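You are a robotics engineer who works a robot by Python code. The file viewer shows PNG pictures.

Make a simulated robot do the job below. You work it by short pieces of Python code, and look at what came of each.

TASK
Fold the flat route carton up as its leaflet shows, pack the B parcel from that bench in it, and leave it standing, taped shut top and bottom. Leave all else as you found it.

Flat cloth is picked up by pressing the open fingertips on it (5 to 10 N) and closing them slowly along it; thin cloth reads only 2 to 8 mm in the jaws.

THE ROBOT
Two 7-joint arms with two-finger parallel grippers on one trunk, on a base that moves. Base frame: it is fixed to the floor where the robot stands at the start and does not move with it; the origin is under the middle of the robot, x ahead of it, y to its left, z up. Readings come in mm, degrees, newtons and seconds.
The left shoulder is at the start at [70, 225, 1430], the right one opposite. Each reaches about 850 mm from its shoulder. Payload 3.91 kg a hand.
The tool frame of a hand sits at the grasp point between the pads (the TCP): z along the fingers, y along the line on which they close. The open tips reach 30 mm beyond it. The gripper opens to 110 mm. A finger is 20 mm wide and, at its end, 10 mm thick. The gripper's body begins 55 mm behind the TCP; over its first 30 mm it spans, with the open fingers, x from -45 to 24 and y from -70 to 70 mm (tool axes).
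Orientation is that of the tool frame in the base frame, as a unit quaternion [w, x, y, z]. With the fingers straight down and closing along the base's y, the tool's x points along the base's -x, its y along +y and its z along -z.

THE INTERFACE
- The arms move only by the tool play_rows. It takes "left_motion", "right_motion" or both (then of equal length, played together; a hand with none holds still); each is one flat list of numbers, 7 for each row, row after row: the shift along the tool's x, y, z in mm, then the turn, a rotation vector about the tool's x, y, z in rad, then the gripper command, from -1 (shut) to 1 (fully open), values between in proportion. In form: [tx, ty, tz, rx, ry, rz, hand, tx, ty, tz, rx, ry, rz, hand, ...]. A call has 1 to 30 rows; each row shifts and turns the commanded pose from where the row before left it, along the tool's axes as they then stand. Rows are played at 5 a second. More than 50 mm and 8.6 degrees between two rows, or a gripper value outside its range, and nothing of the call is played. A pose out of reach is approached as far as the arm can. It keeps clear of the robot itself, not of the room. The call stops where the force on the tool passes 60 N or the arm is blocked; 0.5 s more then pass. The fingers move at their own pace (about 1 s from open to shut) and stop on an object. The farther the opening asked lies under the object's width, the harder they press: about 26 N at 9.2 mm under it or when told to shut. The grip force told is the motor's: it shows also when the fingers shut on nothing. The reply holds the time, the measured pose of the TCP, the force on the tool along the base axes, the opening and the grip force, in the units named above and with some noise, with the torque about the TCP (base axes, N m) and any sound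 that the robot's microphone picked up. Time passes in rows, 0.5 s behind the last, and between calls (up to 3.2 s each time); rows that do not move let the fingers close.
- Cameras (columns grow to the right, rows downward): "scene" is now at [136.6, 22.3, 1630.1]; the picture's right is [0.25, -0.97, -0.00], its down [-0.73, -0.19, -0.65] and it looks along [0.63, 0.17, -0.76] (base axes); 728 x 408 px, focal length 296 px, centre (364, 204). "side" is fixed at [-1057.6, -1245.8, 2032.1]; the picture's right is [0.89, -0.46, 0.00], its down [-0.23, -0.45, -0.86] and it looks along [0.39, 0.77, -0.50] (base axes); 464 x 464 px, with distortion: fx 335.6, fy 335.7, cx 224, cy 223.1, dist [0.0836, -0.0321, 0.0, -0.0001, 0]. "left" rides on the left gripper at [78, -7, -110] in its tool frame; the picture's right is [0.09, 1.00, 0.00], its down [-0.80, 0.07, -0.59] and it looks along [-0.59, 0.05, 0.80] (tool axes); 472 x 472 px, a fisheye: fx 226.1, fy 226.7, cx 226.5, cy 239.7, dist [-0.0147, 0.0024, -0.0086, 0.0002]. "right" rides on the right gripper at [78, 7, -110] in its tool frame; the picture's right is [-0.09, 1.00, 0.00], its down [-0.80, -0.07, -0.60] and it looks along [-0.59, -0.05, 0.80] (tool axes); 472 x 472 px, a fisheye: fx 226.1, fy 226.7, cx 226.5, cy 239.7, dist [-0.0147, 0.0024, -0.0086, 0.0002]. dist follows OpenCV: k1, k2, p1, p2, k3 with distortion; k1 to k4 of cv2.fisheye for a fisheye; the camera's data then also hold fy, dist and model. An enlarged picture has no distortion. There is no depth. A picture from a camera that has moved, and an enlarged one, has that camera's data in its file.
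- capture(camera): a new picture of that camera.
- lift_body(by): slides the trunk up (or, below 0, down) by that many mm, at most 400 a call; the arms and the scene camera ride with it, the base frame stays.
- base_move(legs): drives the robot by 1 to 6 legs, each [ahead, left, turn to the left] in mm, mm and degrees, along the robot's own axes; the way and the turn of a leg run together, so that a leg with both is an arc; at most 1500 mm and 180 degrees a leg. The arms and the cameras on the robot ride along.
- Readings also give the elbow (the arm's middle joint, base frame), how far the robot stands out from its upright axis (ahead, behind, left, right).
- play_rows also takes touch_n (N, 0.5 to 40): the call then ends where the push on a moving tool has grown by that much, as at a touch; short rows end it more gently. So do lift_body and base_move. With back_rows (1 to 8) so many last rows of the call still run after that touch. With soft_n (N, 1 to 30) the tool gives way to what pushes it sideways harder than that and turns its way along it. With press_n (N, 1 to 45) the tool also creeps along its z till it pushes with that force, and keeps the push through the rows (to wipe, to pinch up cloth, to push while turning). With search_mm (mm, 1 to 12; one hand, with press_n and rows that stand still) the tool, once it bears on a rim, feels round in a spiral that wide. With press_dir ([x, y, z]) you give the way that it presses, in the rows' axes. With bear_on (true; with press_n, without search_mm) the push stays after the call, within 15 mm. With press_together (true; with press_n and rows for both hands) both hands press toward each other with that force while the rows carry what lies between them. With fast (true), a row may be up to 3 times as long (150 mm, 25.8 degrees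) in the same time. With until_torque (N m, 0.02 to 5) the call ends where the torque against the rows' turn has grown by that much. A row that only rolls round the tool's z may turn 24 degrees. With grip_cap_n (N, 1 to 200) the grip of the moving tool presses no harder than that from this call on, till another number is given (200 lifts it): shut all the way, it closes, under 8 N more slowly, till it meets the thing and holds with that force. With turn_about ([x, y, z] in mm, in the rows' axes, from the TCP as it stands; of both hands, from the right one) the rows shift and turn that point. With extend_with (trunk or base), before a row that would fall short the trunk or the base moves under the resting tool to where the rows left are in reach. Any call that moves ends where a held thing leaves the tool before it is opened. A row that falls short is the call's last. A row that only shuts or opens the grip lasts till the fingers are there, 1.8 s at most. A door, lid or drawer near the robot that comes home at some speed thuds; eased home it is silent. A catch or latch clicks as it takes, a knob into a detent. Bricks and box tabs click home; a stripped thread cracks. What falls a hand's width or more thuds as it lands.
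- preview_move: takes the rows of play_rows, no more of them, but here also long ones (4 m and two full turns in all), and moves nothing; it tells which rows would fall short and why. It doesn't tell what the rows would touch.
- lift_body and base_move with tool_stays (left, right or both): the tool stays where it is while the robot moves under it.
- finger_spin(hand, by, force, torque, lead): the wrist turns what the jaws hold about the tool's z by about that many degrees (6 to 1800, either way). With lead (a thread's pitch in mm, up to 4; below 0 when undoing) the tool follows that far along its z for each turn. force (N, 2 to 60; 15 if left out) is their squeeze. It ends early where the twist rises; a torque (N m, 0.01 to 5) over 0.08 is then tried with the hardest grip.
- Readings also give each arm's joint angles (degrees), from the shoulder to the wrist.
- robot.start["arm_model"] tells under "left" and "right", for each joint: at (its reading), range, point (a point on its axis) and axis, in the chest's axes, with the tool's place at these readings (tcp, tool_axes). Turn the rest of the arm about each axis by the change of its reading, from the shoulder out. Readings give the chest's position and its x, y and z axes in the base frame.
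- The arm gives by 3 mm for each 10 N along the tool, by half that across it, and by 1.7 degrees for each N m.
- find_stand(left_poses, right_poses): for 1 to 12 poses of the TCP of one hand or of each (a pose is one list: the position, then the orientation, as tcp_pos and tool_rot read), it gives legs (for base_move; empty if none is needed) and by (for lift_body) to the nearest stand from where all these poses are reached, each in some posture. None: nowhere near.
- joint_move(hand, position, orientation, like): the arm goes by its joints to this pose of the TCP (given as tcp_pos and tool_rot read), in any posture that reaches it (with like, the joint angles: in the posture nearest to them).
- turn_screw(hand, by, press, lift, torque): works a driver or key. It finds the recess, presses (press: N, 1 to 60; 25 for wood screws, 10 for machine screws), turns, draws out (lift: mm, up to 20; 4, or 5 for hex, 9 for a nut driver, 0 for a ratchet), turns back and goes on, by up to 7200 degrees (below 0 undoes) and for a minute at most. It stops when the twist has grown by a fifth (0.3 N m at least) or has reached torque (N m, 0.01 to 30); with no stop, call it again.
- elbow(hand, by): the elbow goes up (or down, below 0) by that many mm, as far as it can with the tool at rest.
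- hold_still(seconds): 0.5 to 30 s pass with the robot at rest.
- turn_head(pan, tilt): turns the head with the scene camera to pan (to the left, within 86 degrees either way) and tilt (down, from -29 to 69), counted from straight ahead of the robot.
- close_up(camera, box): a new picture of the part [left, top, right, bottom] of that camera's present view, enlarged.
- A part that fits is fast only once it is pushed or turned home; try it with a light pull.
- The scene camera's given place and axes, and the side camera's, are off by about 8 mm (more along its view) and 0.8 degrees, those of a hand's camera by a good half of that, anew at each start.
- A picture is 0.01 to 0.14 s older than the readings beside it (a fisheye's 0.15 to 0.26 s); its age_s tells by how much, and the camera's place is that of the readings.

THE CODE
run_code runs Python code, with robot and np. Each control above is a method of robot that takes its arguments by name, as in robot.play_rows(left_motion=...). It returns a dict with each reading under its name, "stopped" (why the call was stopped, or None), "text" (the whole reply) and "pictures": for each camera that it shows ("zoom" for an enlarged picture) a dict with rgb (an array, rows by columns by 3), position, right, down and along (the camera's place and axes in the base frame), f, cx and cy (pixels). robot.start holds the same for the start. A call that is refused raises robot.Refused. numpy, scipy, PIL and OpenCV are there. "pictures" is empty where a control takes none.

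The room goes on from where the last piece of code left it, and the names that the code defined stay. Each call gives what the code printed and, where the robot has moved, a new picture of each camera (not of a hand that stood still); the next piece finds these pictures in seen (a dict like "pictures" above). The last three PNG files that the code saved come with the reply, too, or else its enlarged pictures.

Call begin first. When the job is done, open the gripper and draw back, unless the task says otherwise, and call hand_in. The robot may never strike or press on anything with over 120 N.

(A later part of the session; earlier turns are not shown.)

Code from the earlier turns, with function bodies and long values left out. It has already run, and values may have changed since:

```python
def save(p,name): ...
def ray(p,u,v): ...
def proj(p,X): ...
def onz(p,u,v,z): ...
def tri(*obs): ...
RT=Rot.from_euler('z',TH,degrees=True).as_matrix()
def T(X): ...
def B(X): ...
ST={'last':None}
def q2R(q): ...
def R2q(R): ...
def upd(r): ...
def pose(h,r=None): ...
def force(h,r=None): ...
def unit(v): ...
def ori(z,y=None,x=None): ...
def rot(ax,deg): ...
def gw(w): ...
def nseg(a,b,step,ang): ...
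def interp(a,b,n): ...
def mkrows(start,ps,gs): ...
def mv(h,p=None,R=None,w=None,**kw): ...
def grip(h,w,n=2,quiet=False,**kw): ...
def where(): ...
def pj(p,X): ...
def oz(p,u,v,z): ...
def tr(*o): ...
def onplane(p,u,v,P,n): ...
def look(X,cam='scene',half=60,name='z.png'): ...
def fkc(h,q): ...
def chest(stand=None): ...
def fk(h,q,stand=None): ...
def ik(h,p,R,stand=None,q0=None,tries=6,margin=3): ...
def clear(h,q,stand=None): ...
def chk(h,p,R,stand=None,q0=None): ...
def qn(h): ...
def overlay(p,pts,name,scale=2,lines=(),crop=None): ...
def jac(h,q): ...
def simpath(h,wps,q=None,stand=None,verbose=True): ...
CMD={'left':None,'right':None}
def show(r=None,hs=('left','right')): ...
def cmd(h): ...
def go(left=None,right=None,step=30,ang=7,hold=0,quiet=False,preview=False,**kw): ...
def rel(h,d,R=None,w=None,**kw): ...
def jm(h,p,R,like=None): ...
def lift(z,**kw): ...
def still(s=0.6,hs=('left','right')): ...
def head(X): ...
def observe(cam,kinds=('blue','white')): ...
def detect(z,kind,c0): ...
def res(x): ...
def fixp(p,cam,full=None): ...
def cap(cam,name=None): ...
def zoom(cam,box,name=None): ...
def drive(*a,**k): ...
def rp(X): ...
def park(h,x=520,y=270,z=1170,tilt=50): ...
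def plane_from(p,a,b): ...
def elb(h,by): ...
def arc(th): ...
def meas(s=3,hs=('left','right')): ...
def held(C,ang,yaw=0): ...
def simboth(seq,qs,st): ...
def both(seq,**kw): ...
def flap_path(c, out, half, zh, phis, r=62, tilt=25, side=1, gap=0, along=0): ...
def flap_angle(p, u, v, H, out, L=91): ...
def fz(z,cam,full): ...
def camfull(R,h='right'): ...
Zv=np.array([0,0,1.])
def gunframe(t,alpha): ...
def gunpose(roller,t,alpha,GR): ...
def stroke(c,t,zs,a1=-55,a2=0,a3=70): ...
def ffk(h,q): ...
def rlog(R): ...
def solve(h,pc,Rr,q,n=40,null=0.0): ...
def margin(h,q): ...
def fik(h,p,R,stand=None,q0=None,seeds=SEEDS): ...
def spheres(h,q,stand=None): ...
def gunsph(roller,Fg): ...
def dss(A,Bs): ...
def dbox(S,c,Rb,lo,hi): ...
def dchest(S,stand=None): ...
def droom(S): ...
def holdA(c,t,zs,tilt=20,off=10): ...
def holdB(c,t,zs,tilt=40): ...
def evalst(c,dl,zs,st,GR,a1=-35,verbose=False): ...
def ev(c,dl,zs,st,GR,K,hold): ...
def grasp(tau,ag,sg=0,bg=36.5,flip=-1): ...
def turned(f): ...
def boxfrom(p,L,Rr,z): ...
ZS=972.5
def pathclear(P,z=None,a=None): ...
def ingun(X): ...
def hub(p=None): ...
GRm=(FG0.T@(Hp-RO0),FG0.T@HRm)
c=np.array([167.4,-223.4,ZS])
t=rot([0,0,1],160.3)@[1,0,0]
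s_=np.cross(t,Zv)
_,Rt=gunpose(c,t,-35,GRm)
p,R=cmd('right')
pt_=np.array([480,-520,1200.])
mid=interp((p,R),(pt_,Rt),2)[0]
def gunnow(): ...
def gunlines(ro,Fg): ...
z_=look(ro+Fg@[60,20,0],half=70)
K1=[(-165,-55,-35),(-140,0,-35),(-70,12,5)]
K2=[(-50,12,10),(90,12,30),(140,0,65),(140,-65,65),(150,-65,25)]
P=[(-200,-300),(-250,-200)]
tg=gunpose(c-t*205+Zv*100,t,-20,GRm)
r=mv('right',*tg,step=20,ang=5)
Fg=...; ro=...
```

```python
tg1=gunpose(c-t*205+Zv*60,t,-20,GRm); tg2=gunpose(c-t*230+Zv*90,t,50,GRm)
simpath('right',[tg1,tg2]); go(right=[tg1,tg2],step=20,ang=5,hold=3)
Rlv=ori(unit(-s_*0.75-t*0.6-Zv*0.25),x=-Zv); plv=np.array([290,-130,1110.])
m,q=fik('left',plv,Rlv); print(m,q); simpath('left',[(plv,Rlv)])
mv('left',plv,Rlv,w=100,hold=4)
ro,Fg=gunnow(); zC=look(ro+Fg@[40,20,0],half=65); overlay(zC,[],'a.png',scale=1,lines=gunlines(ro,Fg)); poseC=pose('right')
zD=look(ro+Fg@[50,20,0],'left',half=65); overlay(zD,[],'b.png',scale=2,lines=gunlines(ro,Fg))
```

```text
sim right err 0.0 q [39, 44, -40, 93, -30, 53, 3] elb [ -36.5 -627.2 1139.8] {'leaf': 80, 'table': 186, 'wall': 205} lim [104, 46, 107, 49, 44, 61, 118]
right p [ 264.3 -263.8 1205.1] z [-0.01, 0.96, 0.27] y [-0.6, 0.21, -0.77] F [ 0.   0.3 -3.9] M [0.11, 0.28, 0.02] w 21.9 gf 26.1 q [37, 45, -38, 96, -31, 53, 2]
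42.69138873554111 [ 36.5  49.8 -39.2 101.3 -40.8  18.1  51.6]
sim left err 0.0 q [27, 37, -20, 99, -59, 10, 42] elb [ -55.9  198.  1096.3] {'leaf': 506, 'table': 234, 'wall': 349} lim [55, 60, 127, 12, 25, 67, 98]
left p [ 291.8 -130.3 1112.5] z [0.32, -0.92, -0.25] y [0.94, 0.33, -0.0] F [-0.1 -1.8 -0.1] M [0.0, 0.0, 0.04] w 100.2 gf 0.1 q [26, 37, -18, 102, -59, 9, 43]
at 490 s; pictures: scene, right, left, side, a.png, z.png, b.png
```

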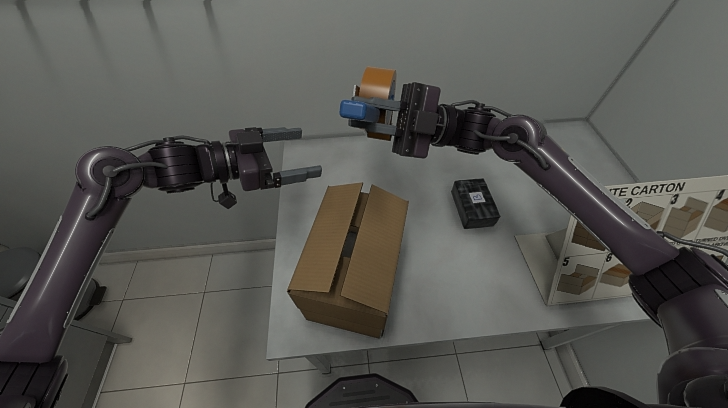

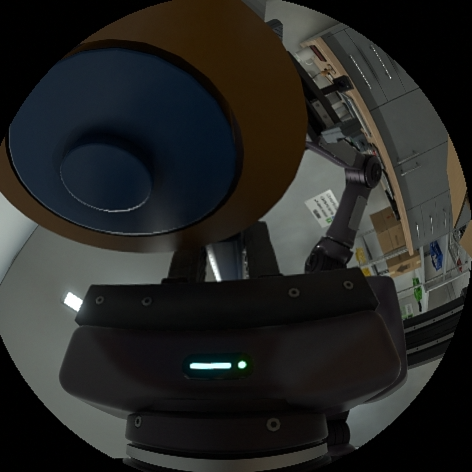

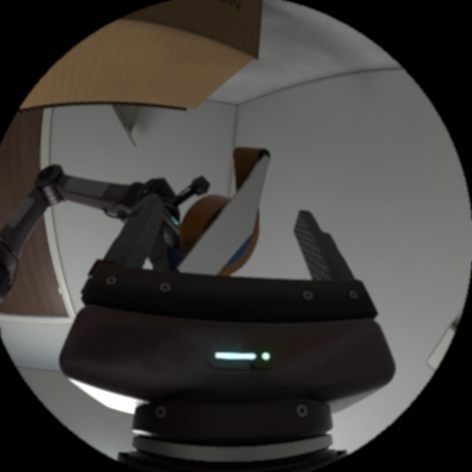

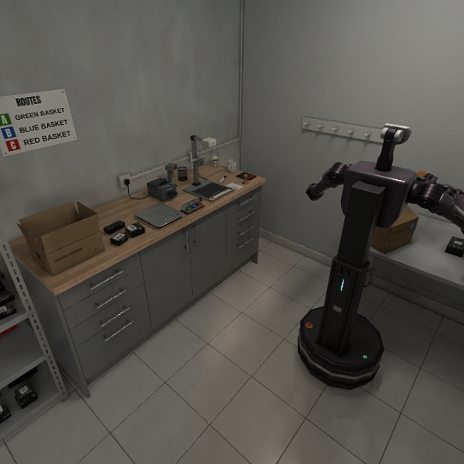

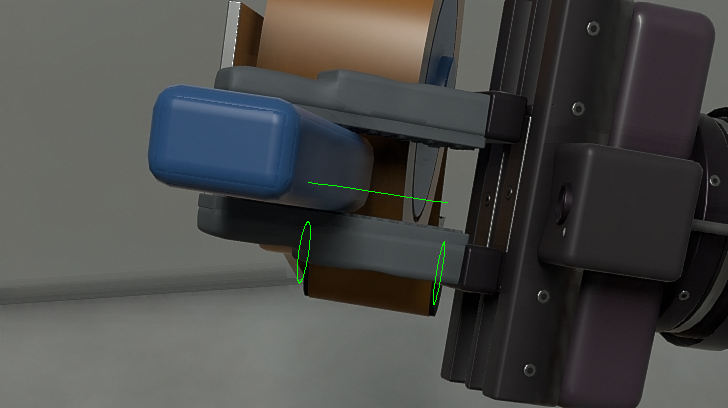

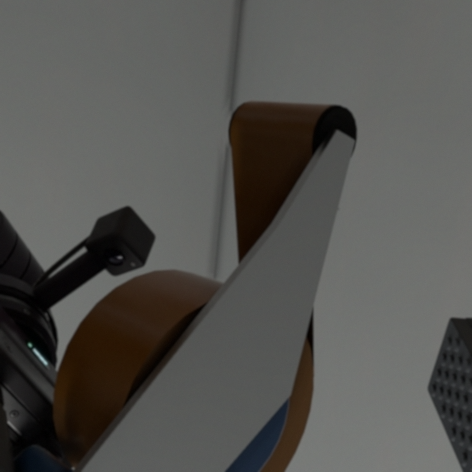

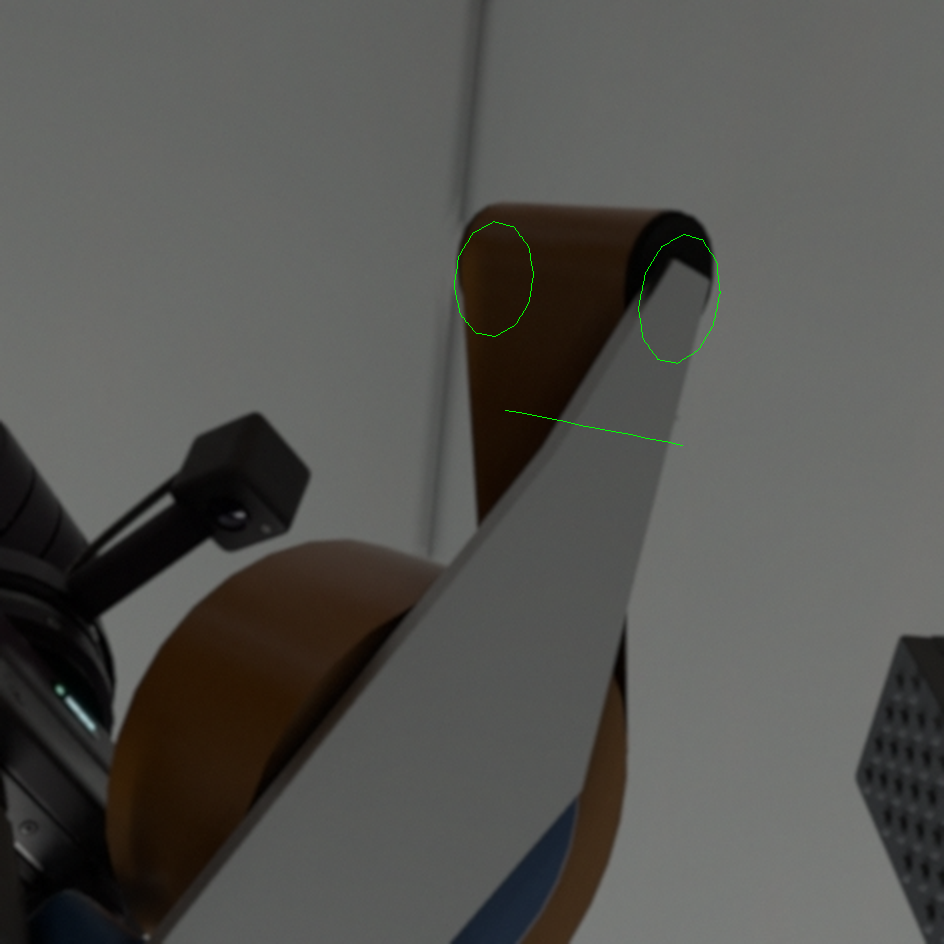

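```python
Rz_=rot([0,0,1],-1.35)
GRm=(Rz_.T@(GRm[0]-np.array([0.3,-4.4,-1.])),Rz_.T@GRm[1]); print(GRm[0])
ro,Fg=gunnow(); overlay(zD,[],'b.png',scale=1,lines=gunlines(ro,Fg))
go(right=[gunpose(c-t*205+Zv*60,t,-20,GRm),gunpose(c-t*175+Zv*(-45),t,-35,GRm)],step=20,ang=5,hold=1)
HA=holdA(c,t,ZS+2,tilt=20,off=15)
for x in HA: print(fik('left',*x)); simpath('left',[(x[0]+[0,0,70],x[1]),x])
```

```text
[186.8  39.3  -3.7]
right p [ 461.5 -333.4 1057.4] z [0.54, 0.77, 0.35] y [-0.76, 0.27, 0.59] F [-0.5  0.8 -3.6] M [-0.05, -0.09, -0.02] w 21.9 gf 25.9 q [44, 19, -27, 39, -40, 52, 56]
(np.float64(10.448214440868398), array([  10.3,    7.7,  -47.1,  120.4,   13.8, -104.6,   16. ]))
sim left err 0.2 q [91, 17, -100, 115, -76, -23, 167] elb [ 106.3   93.4 1303.1] {'leaf': 381, 'table': 173, 'wall': 371} lim [72, 40, 47, 20, 1, 79, 2]
(np.float64(17.85120281818041), array([ 101.8,   14.4, -110.4,  116.3,  -66.1,  -16.9,   -9.5]))
sim left err 0.0 q [90, 18, -100, 115, -77, -23, -13] elb [ 106.2   94.  1300.5] {'leaf': 381, 'table': 173, 'wall': 360} lim [73, 41, 47, 26, 0, 92, 132]
at 495 s; pictures: scene, right, side, b.png
```

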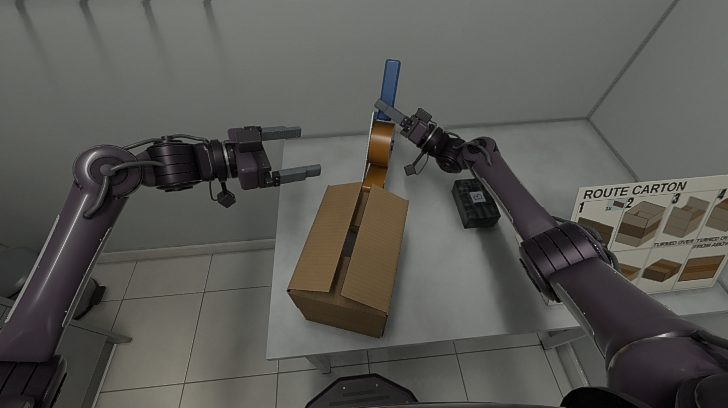

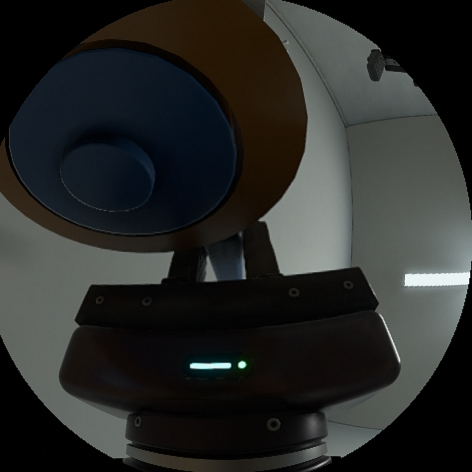

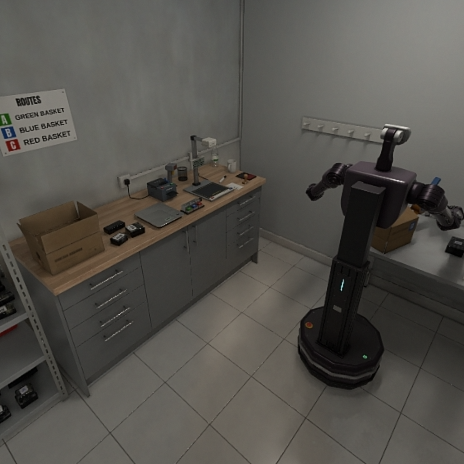

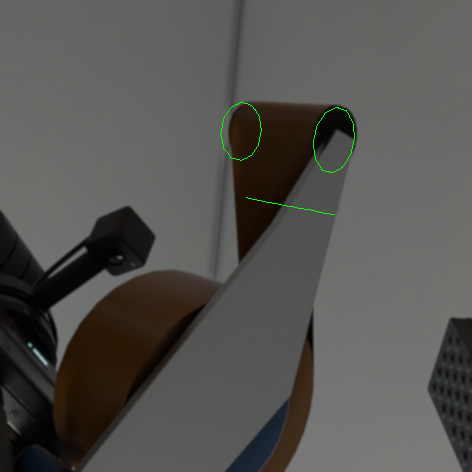

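```python
for tl in (35,45,55):
  for off in (0,):
    for x in holdA(c,t,ZS+5,tilt=tl,off=off):
        m,q=fik('left',*x); S=spheres('left',q); print(tl,np.round(x[1][:,0],2),round(m),q,'chest',dchest(S[5:]),'elb',S[3,:3]); simpath('left',[(x[0]+[0,0,70],x[1]),x])
```

```text
35 [-0.8  0.3 -0.6] 19 [ 14.7  20.4 -59.4 124.7  25.6 -88.2  19.1] chest -9.84675676307588 elb [-102.3  111.9 1026. ]
sim left err 22.1 q [83, 20, -98, 120, -76, -45, 166] elb [  99.7  108.6 1262.1] {'leaf': 384, 'table': 174, 'wall': 373} lim [82, 43, 49, 17, 0, 63, 0]
35 [ 0.8 -0.3  0.6] 20 [   6.6   10.5  -37.2  123.5  -44.8  -89.1 -114. ] chest -2.359586127648207 elb [-135.3   66.7 1007.8]
sim left err 0.0 q [86, 20, -101, 121, -74, -44, -12] elb [ 102.6  104.6 1279.5] {'leaf': 384, 'table': 174, 'wall': 360} lim [76, 42, 46, 19, 1, 71, 132]
45 [-0.7  0.2 -0.7] 18 [ 25.1  29.4 -77.3 126.4  42.9 -77.3  20.2] chest -5.224916998011366 elb [ -66.1  153.6 1057.7]
sim left err 0.2 q [43, 29, -70, 125, -64, -75, 124] elb [   4.3  152.9 1107.5] {'leaf': 390, 'table': 173, 'wall': 375} lim [72, 24, 77, 12, 7, 20, 48]
45 [ 0.7 -0.2  0.7] 18 [ 35.1  31.8 -66.4 126.2 -45.  -77.1 -78. ] chest 49.300963100564275 elb [ -26.3  165.8 1089.6]
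sim left err 0.0 q [86, 20, -107, 124, -69, -58, -11] elb [ 101.8  105.8 1273.7] {'leaf': 390, 'table': 173, 'wall': 361} lim [77, 41, 40, 15, 0, 57, 131]
55 [-0.5  0.2 -0.8] 19 [ 24.3  29.1 -86.1 125.1  63.7 -62.    6.3] chest -34.57237891580897 elb [ -71.9  151.8 1054. ]
sim left err 0.1 q [55, 32, -113, 126, 55, -72, 41] elb [  27.5  167.2 1145.5] {'leaf': 394, 'table': 168, 'wall': 375} lim [70, 54, 34, 8, 28, 33, 116]
55 [ 0.5 -0.2  0.8] 17 [  82.2   25.7 -114.9  127.2  -38.3  -74.5  -37.6] chest 25.948127546973154 elb [  89.   136.3 1255.8]
sim left err 0.2 q [95, 10, -122, 125, -63, -68, 3] elb [ 112.3   56.7 1316.5] {'leaf': 394, 'table': 171, 'wall': 361} lim [72, 33, 25, 13, 0, 47, 131]
at 495 s; pictures: none, as the robot has not moved
```

```python
HAp,HAR=[x for x in holdA(c,t,ZS+6,tilt=45,off=-10) if x[1][2,0]>0][0]
m,q=fik('left',HAp+[0,0,60]+s_*120,HAR,q0=[35,32,-66,126,-45,-77,-78]); print(m,q)
m2,q2=fik('left',HAp+[0,0,60],HAR,q0=q); print(m2,q2,dchest(spheres('left',q2)[5:]))
mv('left',HAp+[0,0,110]+s_*170,None,w=40,quiet=True)
jm('left',HAp+[0,0,70]+s_*130,HAR,like=q)
simpath('left',[(HAp+[0,0,55],HAR),(HAp,HAR)])
go(left=[(HAp+[0,0,55],HAR),(HAp,HAR)],preview=True)
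```

```text
10.770518004989583 [ 68.3  54.1 -77.1 133.2 -62.1 -47.9 -48.9]
15.277258751517962 [ 106.7   14.2 -111.1  128.   -68.7  -42.1    2.7] 56.21145378770859
left p [ 200.4  -97.6 1069.5] z [0.67, -0.24, -0.71] y [-0.34, -0.94, -0.0] F [-0.4 -1.  -0.3] M [-0.06, -0.02, 0.01] w 40.4 gf 0.0 q [67, 56, -73, 136, -66, -47, -47]
sim left err 0.0 q [80, 22, -102, 122, -68, -60, -19] elb [  94.6  118.3 1250.7] {'leaf': 385, 'table': 174, 'wall': 483} lim [84, 43, 45, 9, 1, 55, 130]
every row is in reach
at 501 s; pictures: scene, left, side
```

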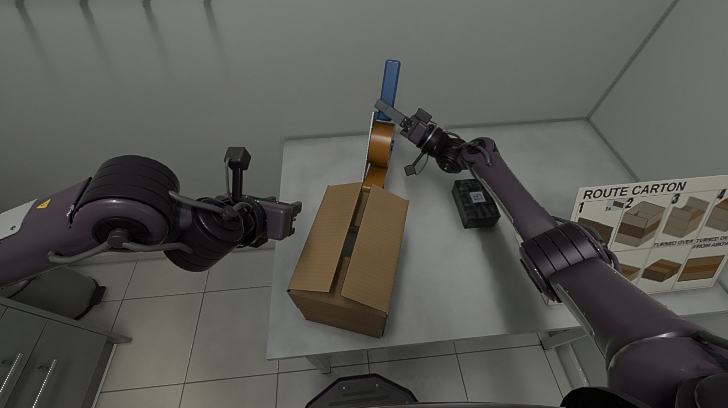

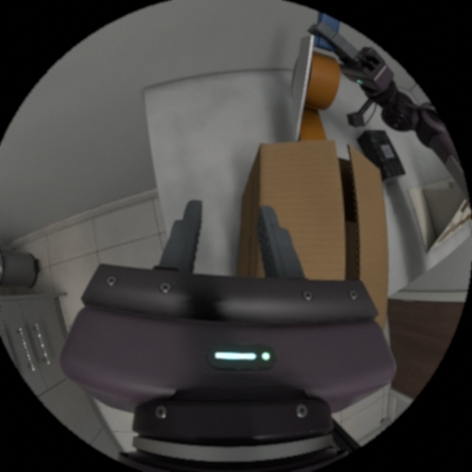

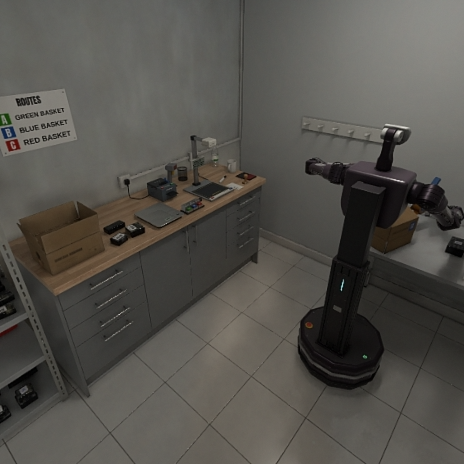

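```python
mv('left',HAp+[0,0,55],HAR,step=20,hold=1)
lp=cap('left'); overlay(lp,[c-t*121.5+Zv*38,c+Zv*38],'a.png',scale=1)
mv('left',HAp+[0,0,4],HAR,step=5,quiet=True); meas(1,('left',))
def press(h,F,d=(0,0,-1),dstep=1.5,nmax=10,base=0):
    d=unit(d)
    for k in range(nmax):
        f=-force(h)@d-base
        if f>=F: break
        rel(h,d*min(dstep*2,max(dstep,(F-f)/6)),step=2,quiet=True); upd(robot.hold_still(seconds=0.5))
    print(h,'press',pose(h)[0],force(h))
press('left',17)
t7=look(c,half=115,name='b.png')
```

```text
left p [ 157.2 -219.4 1055.6] z [0.67, -0.24, -0.71] y [-0.33, -0.94, 0.0] F [-0.1 -0.5  0.2] M [0.01, 0.05, 0.0] w 40.4 gf 0.1 q [88, 18, -97, 127, -85, -51, -1]
   left [ 157.7 -220.4 1004.2] F [1.91, 0.18, 5.1] M [-0.033, -0.106, 0.0]
left press [ 157.3 -221.  1001.1] [-0.8  0.3 19.4]
at 511 s; pictures: scene, left, side, a.png, b.png
```

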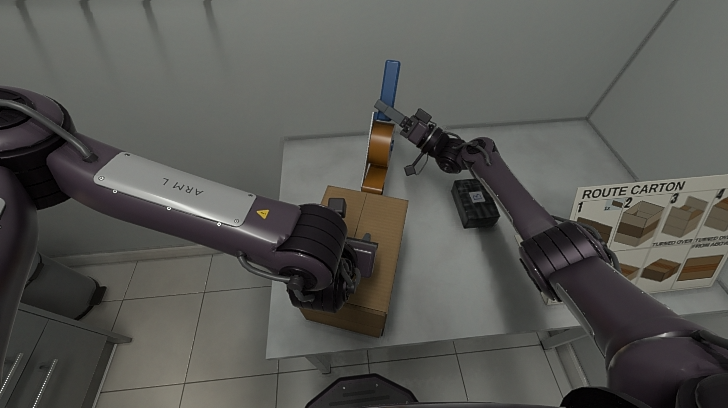

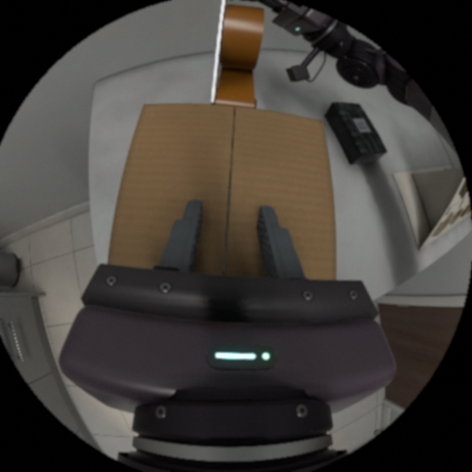

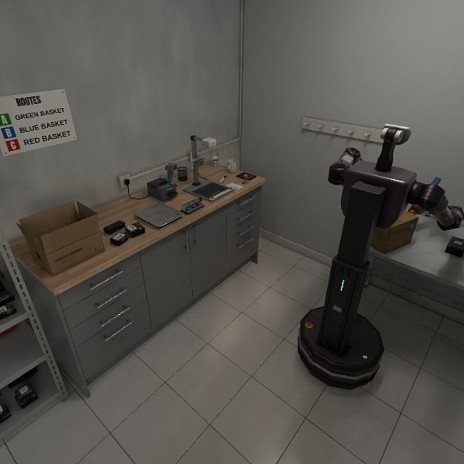

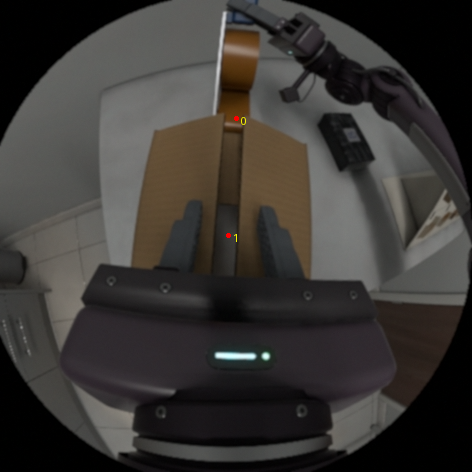

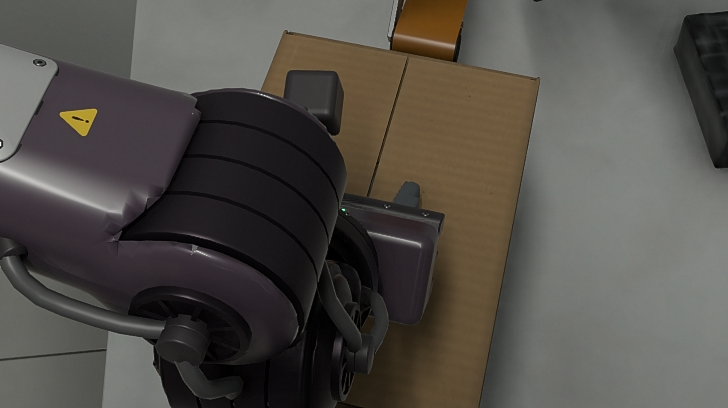

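```python
sa,sb=oz(t7,408,57,ZS),oz(t7,369,196,ZS); print(sa,sb,(sa-c)@t,(sa-c)@s_,(sb-c)@s_)
lp=cap('left'); sa2=oz(lp,234.5,108,ZS); print((sa2-c)@t,(sa2-c)@s_)
def gp(u,dz,al,lat=0): return gunpose(c+t*u+Zv*dz+s_*lat,t,al,GRm)
def gstate(tag=''):
    ro,Fg=gunnow(); d=ro-c; F=force('right')+[0,0,3.9]; M=RT.T@np.array(ST['last']['right_moment'])
    print(tag,'roller u %.1f lat %.1f dz %.1f'%(d@t,d@s_,d[2]),'al %.1f'%np.degrees(np.arctan2(Fg[:,0]@t,Fg[2,0])),'Ft %.1f Fs %.1f Fz %.1f Ms %.2f'%(F@t,F@s_,F[2],M@s_),'w',ST['last']['right_grip_width'],'| L Ft %.1f Fz %.1f'%(force('left')@t,force('left')[2]),np.round(qn('right')).astype(int).tolist())
def gs(tag='',s=0.8): upd(robot.hold_still(seconds=s)); gstate(tag)
mv('right',*gp(-152,-55,-40),step=8,ang=3,quiet=True); gs('free',2)
r=mv('right',*gp(-132,-55,-40),step=1.5,touch_n=3); gs('touch',1.5)
```

```text
[ 281.7 -264.3  972.5] [ 173.9 -226.8  972.5] -121.39310251935864 0.0711520874085801 -0.9681999803789051
-123.81545464665341 -0.16258866539909067
free roller u -151.5 lat 0.4 dz -56.3 al -39.8 Ft -1.2 Fs 0.3 Fz 0.5 Ms -0.15 w 21.9 | L Ft -0.1 Fz 19.4 [40, 19, -25, 42, -39, 49, 58]
right p [ 440.3 -325.1 1035.1] z [0.57, 0.76, 0.32] y [-0.71, 0.26, 0.65] F [ 0.8  0.2 -4.3] M [-0.06, -0.2, -0.01] w 21.9 gf 25.3 q [36, 19, -23, 47, -40, 47, 58]
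   !! ["stopped in row 10 (right hand): the force on the tool changed by as much as was asked; the commanded pose now lies on the row's line, as far along as the tool got"]
touch roller u -141.6 lat 0.3 dz -56.6 al -39.6 Ft -2.5 Fs 0.2 Fz 0.2 Ms -0.37 w 21.9 | L Ft -0.6 Fz 5.1 [36, 19, -23, 47, -40, 47, 58]
at 519 s; pictures: scene, right, side
```

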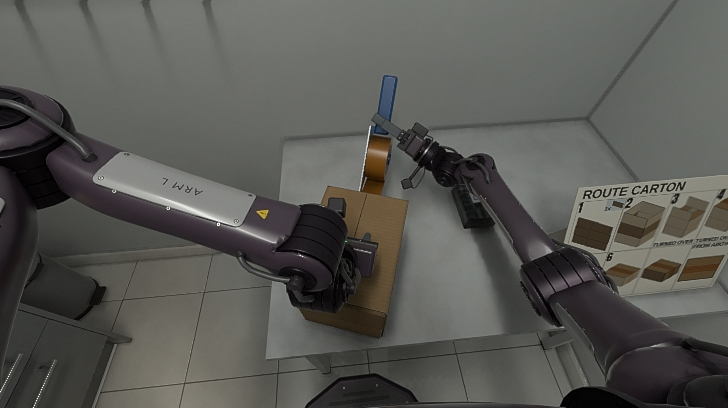

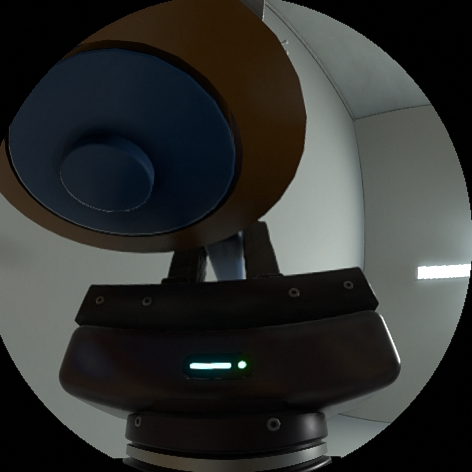

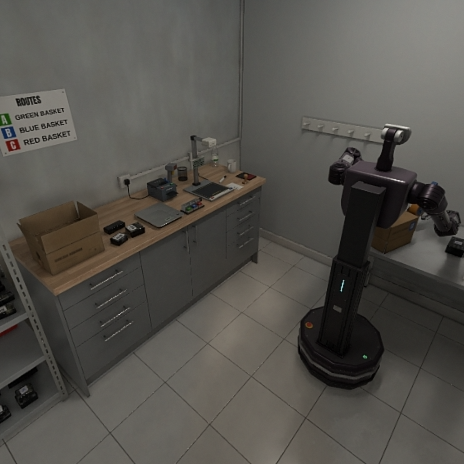

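```python
CMD['left']=None; press('left',17)
for u in (-139.5,-138,-136.5):
    mv('right',*gp(u,-55.5,-40),step=2,quiet=True); gs(str(u)); print(hub())
    if force('right')@t<-5: break
U1=u
mv('right',*gp(U1,-40,-40),step=3,quiet=True); gs('up15'); print(hub())
```

```text
left press [ 158.9 -222.3 1001.2] [-1.  -0.5 17.5]
-139.5 roller u -140.8 lat 0.3 dz -56.5 al -39.5 Ft -4.2 Fs -0.5 Fz -0.5 Ms -0.55 w 21.9 | L Ft 0.1 Fz 17.4 [36, 19, -23, 47, -40, 47, 58]
([122.6, 142.6], [10, 49, 226, 184, 31120])
-138 roller u -140.7 lat 0.7 dz -56.2 al -39.4 Ft -4.3 Fs 0.4 Fz 0.0 Ms -0.70 w 21.9 | L Ft 0.7 Fz 17.7 [36, 19, -23, 47, -40, 47, 58]
([122.4, 142.8], [9, 49, 226, 184, 31068])
-136.5 roller u -139.7 lat -0.9 dz -58.2 al -39.1 Ft -6.9 Fs 0.8 Fz 0.0 Ms -0.86 w 21.9 | L Ft 0.6 Fz 16.6 [36, 19, -22, 48, -39, 47, 58]
([121.7, 143.2], [9, 50, 225, 184, 30987])
up15 roller u -139.6 lat -0.8 dz -40.6 al -39.2 Ft -5.4 Fs 0.0 Fz 0.2 Ms -0.71 w 21.8 | L Ft 0.1 Fz 18.6 [35, 19, -20, 52, -40, 44, 59]
([119.4, 142.9], [8, 51, 224, 183, 29882])
at 530 s; pictures: scene, right, side
```

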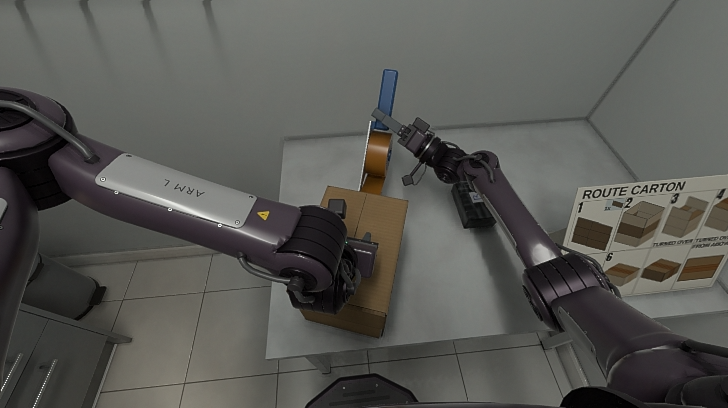

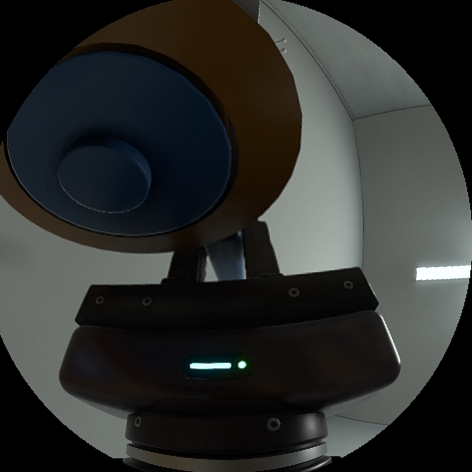

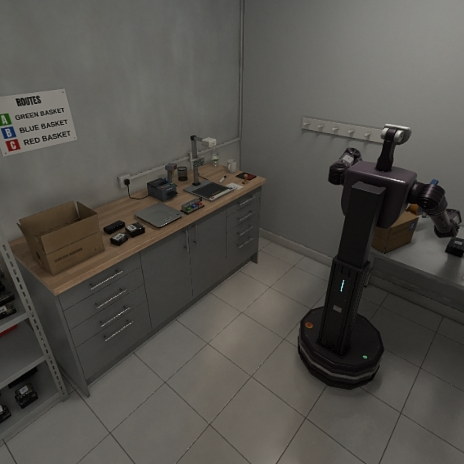

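```python
def corner(sign,betas,alphas,pre0=3.0,pre1=1.2):
    out=[]
    for b_,al in zip(betas,alphas):
        sp=(128.5,-4) if b_<60 else (121.5,0); pre=pre0+(pre1-pre0)*b_/90; rr=12-pre
        out.append((sign*(sp[0]+rr*np.cos(np.radians(b_))),sp[1]+rr*np.sin(np.radians(b_)),al))
    return out
go(right=[gp(-137,-15,-38),gp(-137.5,-4,-35)],step=3,ang=2,quiet=True); gs('top of wall')
CC=corner(-1,[20,40,59,61,75,90],[-31,-26,-21,-16,-12,-8])
go(right=[gp(*x) for x in CC[:3]],step=2,ang=2,quiet=True); gs('corner')
t8=look(c-t*125,half=61,name='a.png')
go(right=[gp(*x) for x in CC[3:]],step=2,ang=2,quiet=True); gs('on top'); print(hub())
t8=look(c-t*125,half=61,name='b.png')
```

```text
top of wall roller u -138.1 lat 0.6 dz -2.7 al -35.1 Ft -2.4 Fs 0.8 Fz -0.8 Ms -0.38 w 22.3 | L Ft -0.4 Fz 16.1 [32, 21, -16, 63, -40, 38, 60]
corner roller u -134.6 lat -0.9 dz 5.4 al -21.1 Ft -5.2 Fs -0.3 Fz 2.2 Ms -0.48 w 22.3 | L Ft 0.8 Fz 16.9 [28, 24, -16, 75, -39, 38, 53]
on top roller u -117.8 lat 0.5 dz 13.5 al -9.5 Ft -0.0 Fs 0.1 Fz 5.1 Ms 0.29 w 21.9 | L Ft 0.1 Fz 16.3 [22, 26, -16, 87, -37, 38, 46]
([123.4, 141.0], [10, 47, 228, 186, 30808])
at 549 s; pictures: scene, right, side, a.png, b.png
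```

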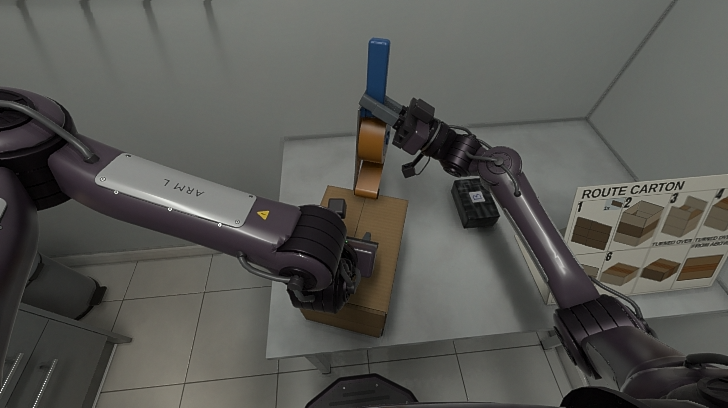

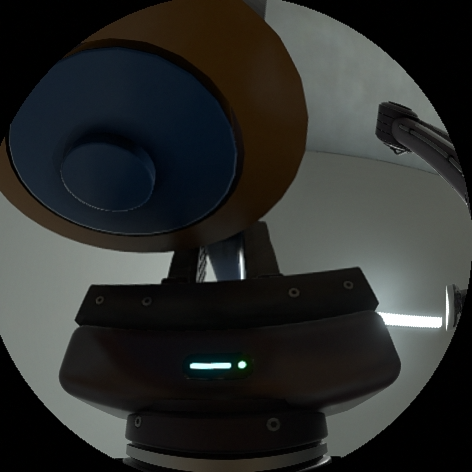

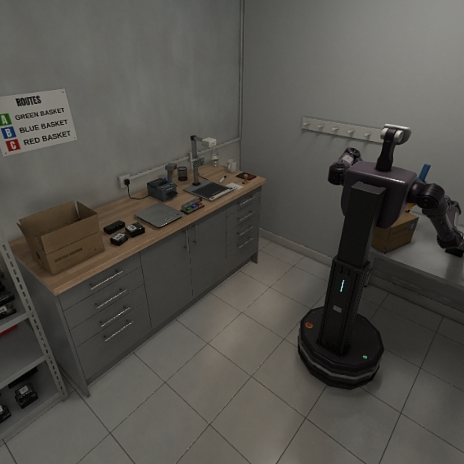

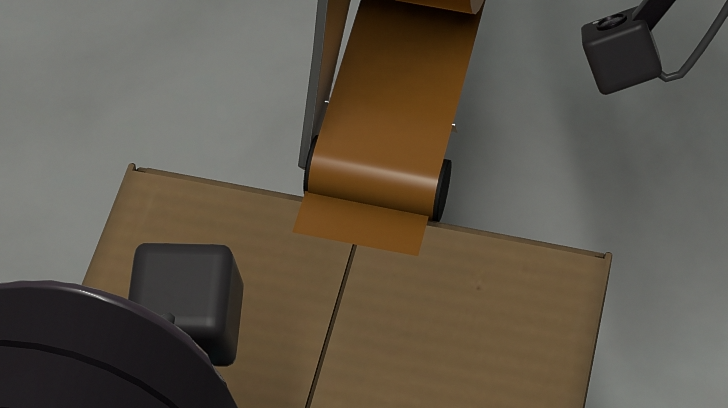

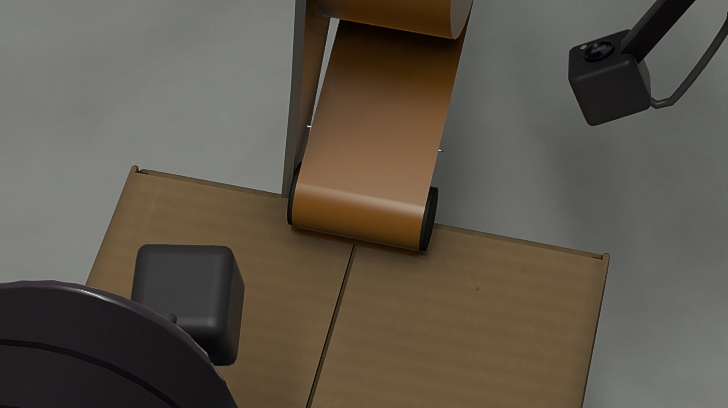

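```python
go(right=[gp(-105,11,0),gp(-80,10.5,8)],step=3,ang=2,quiet=True); gs('u-80',1.5); print(hub())
t8=look(c-t*100,half=61,name='b.png')
```

```text
u-80 roller u -75.3 lat 0.2 dz 14.2 al 6.8 Ft -0.8 Fs 0.2 Fz 6.2 Ms 0.06 w 21.9 | L Ft 0.6 Fz 16.2 [12, 31, -17, 104, -34, 38, 34]
([123.1, 141.3], [10, 47, 227, 186, 30731])
at 558 s; pictures: scene, right, side, b.png
```

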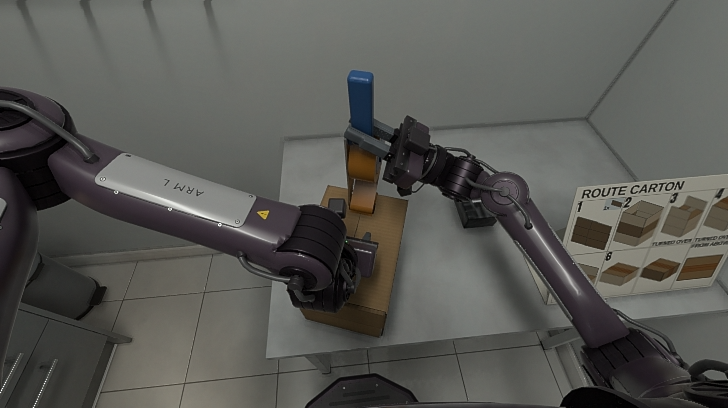

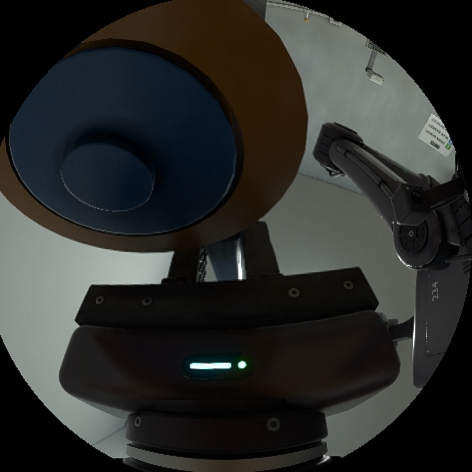

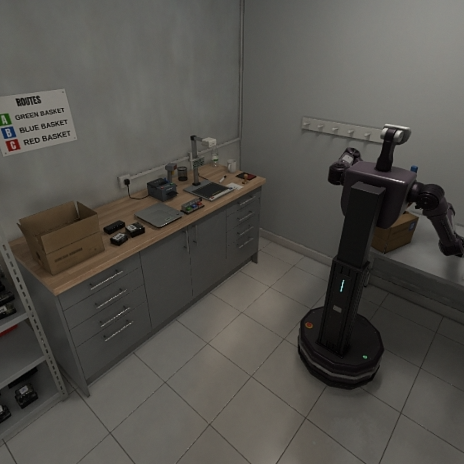

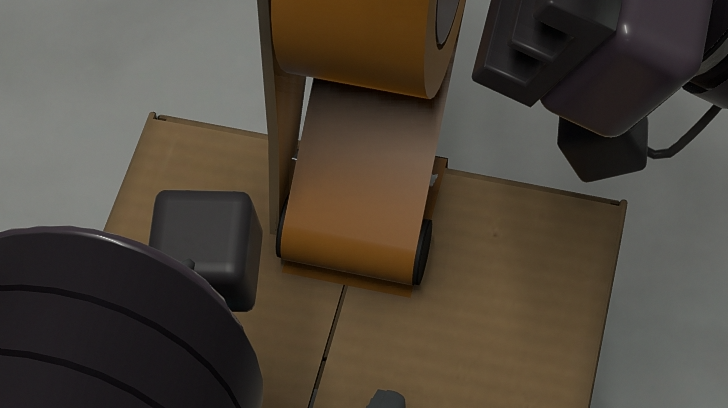

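```python
mv('right',*gp(-80,9,8),step=2,quiet=True); gs('press')
rel('left',[0,0,8],step=2,quiet=True); gs('left up')
p,R=cmd('left')
go(left=[(p+[0,0,25],None),(p+[0,0,45]+s_*150,None)],step=15,hold=1); gs()
t8=look(c-t*20,half=100,name='b.png')
```

```text
press roller u -75.6 lat 0.7 dz 14.1 al 7.0 Ft -1.3 Fs -0.5 Fz 10.8 Ms 0.15 w 21.9 | L Ft 0.1 Fz 16.1 [12, 31, -17, 104, -34, 38, 34]
left up roller u -75.5 lat 0.6 dz 14.1 al 6.8 Ft -0.4 Fs -0.2 Fz 11.0 Ms 0.20 w 21.9 | L Ft 1.2 Fz -1.0 [12, 31, -17, 104, -34, 38, 34]
left p [ 209.2  -79.4 1046.5] z [0.68, -0.25, -0.69] y [-0.34, -0.94, 0.0] F [-0.1  0.3 -0.1] M [0.01, -0.0, 0.01] w 40.2 gf 0.0 q [107, 56, -124, 135, -36, -42, -50]
 roller u -76.3 lat 0.5 dz 14.2 al 6.9 Ft -0.8 Fs -1.5 Fz 10.9 Ms 0.15 w 21.9 | L Ft 0.4 Fz -0.2 [12, 31, -17, 104, -34, 38, 34]
at 565 s; pictures: scene, left, side, b.png
```

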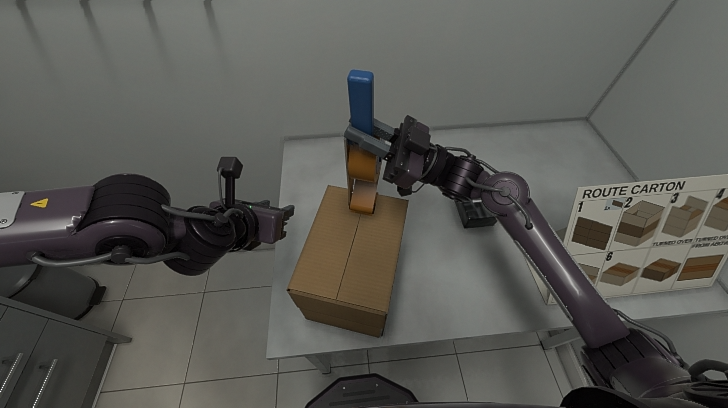

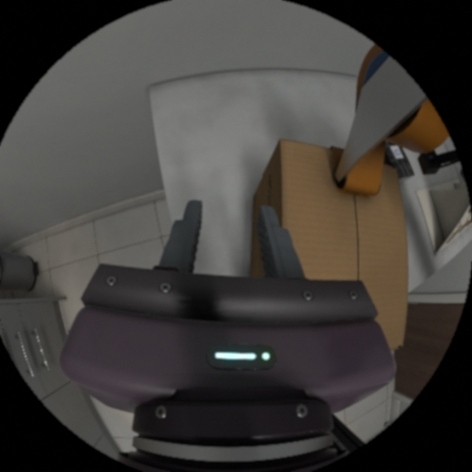

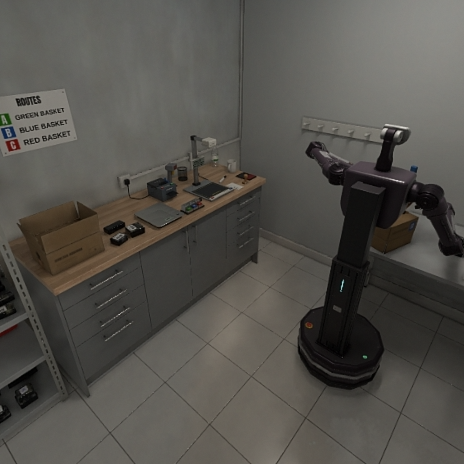

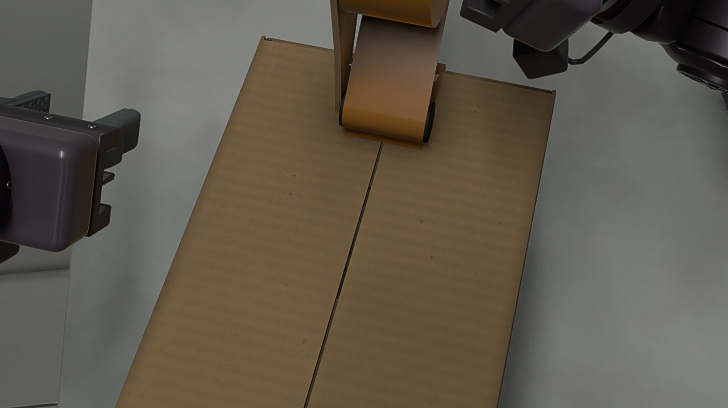

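```python
keep=CMD['right']
drive(-330,-200,tool_stays='right'); gs('half')
if force('right')[2]>0:
    drive(-425,-200,tool_stays='right'); gs('stand2')
HBp,HBR=holdB(c,t,ZS); HBp=HBp+t*10
m,q=fik('left',HBp+[0,0,40],HBR); print(m,q, fik('left',HBp,HBR)); show()
```

```text
at (array([-326.3, -198.8]), -0.3999999999999986, 1300.0) None
half roller u -75.7 lat 1.4 dz 13.5 al 6.6 Ft -1.2 Fs -0.8 Fz 4.3 Ms 0.11 w 21.9 | L Ft -1.0 Fz 0.5 [27, 27, -23, 86, -36, 42, 32]
at (array([-428.8, -202.1]), -0.29999999999999716, 1301.4) None
stand2 roller u -72.1 lat 1.0 dz 14.6 al 5.5 Ft -0.2 Fs -0.1 Fz 0.6 Ms 0.09 w 21.9 | L Ft 0.5 Fz -0.4 [49, 21, -34, 55, -38, 52, 30]
24.485535278330538 [  94.9   12.5 -120.5   42.   -55.3   63.1   25.7] (np.float64(22.57828225493919), array([  90.2,   10.6, -121.4,   37.8,  -52.6,   62.8,   24.8]))
left p [  31.9  -81.9 1047.5] z [0.68, -0.24, -0.7] y [-0.34, -0.94, 0.0] F [-0.2  0.8 -0.4] M [-0.0, -0.03, 0.01] w 40.2 gf 0.1 q [107, 56, -124, 135, -36, -42, -50]
right p [ 254.9 -256.  1176.9] z [0.28, 0.86, 0.42] y [-0.94, 0.34, -0.07] F [ 0.1 -0.2 -3.3] M [0.01, 0.09, 0.0] w 21.9 gf 26.1 q [49, 21, -34, 55, -38, 52, 30]
at 572 s; pictures: scene, left, side
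```

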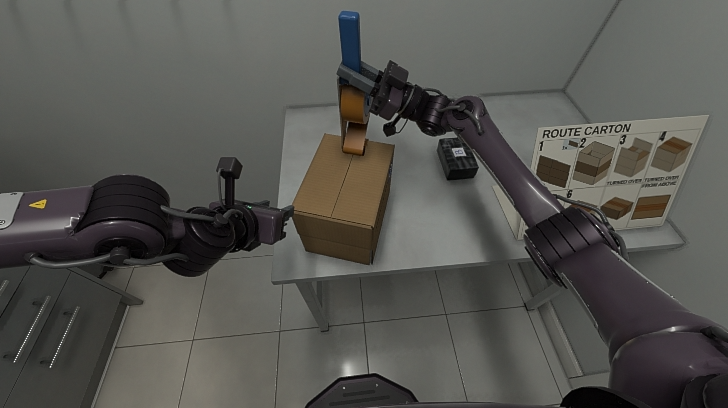

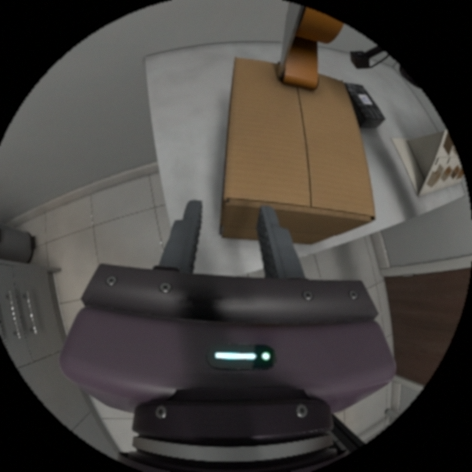

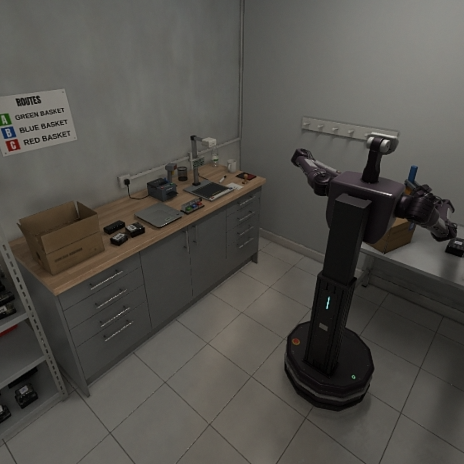

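```python
CMD['right']=None; cmd('right')
mv('right',*gp(-72,12,7),step=2,quiet=True); gs('re-press')
HBp,HBR=holdB(c,t,ZS+1); HBp=HBp+t*25
path=[(cmd('left')[0]+[20,40,20],None,90),(HBp+[0,0,45]+s_*40,HBR),(HBp+[0,0,8],HBR)]
simpath('left',path); go(left=path,preview=True,ang=8.4,step=45)
```

```text
re-press roller u -73.4 lat 0.7 dz 14.4 al 7.4 Ft -0.2 Fs -0.0 Fz 8.0 Ms 0.20 w 21.9 | L Ft 0.7 Fz -0.3 [48, 21, -34, 56, -38, 53, 28]
sim left err 0.1 q [88, 13, -108, 37, -70, 53, 11] elb [ -64.7   67.5 1285.8] {'leaf': 501, 'table': 183, 'wall': 414} lim [58, 35, 22, 10, 14, 49, 112]
every row is in reach
at 575 s; pictures: scene, right, side
```

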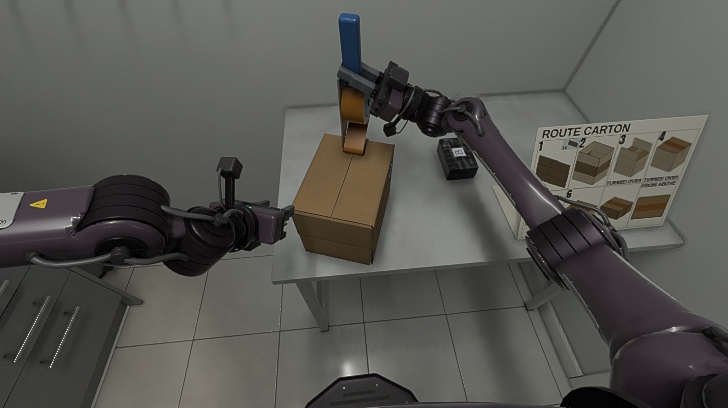

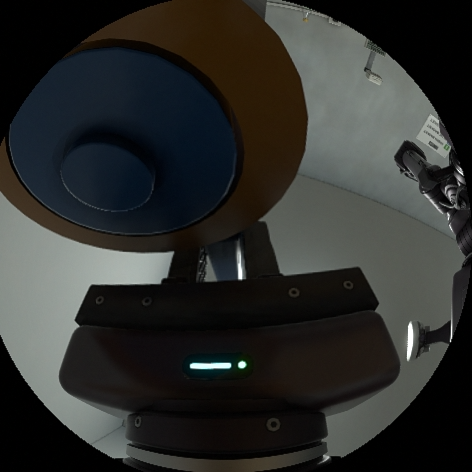

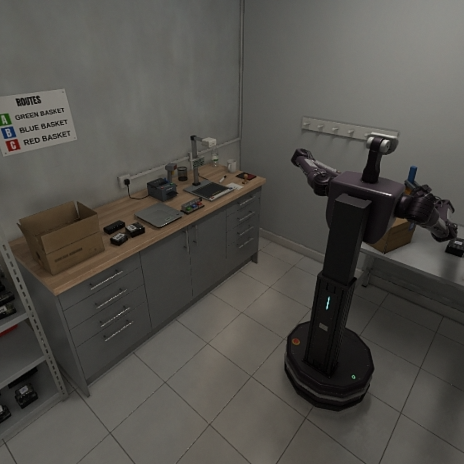

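```python
go(left=path,step=20,ang=6,hold=1)
mv('left',HBp+[0,0,2],HBR,step=2,quiet=True); upd(robot.hold_still(seconds=0.5))
press('left',13); gs()
lz=look(c-t*60+Zv*10,'left',half=70,name='a.png')
```

```text
left p [ 173.9 -129.6 1012.3] z [-0.21, -0.61, -0.77] y [0.94, -0.34, 0.01] F [-0.1  0.   0.7] M [-0.02, 0.01, 0.01] w 90.0 gf 0.0 q [88, 16, -104, 44, -69, 48, 14]
left press [ 174.9 -129.3 1002.2] [-1.7  0.9 13.9]
 roller u -72.2 lat 0.6 dz 12.5 al 7.5 Ft 0.4 Fs 0.2 Fz 5.8 Ms 0.10 w 21.9 | L Ft 2.4 Fz 13.2 [48, 21, -35, 55, -37, 54, 28]
at 589 s; pictures: scene, left, side, a.png
```

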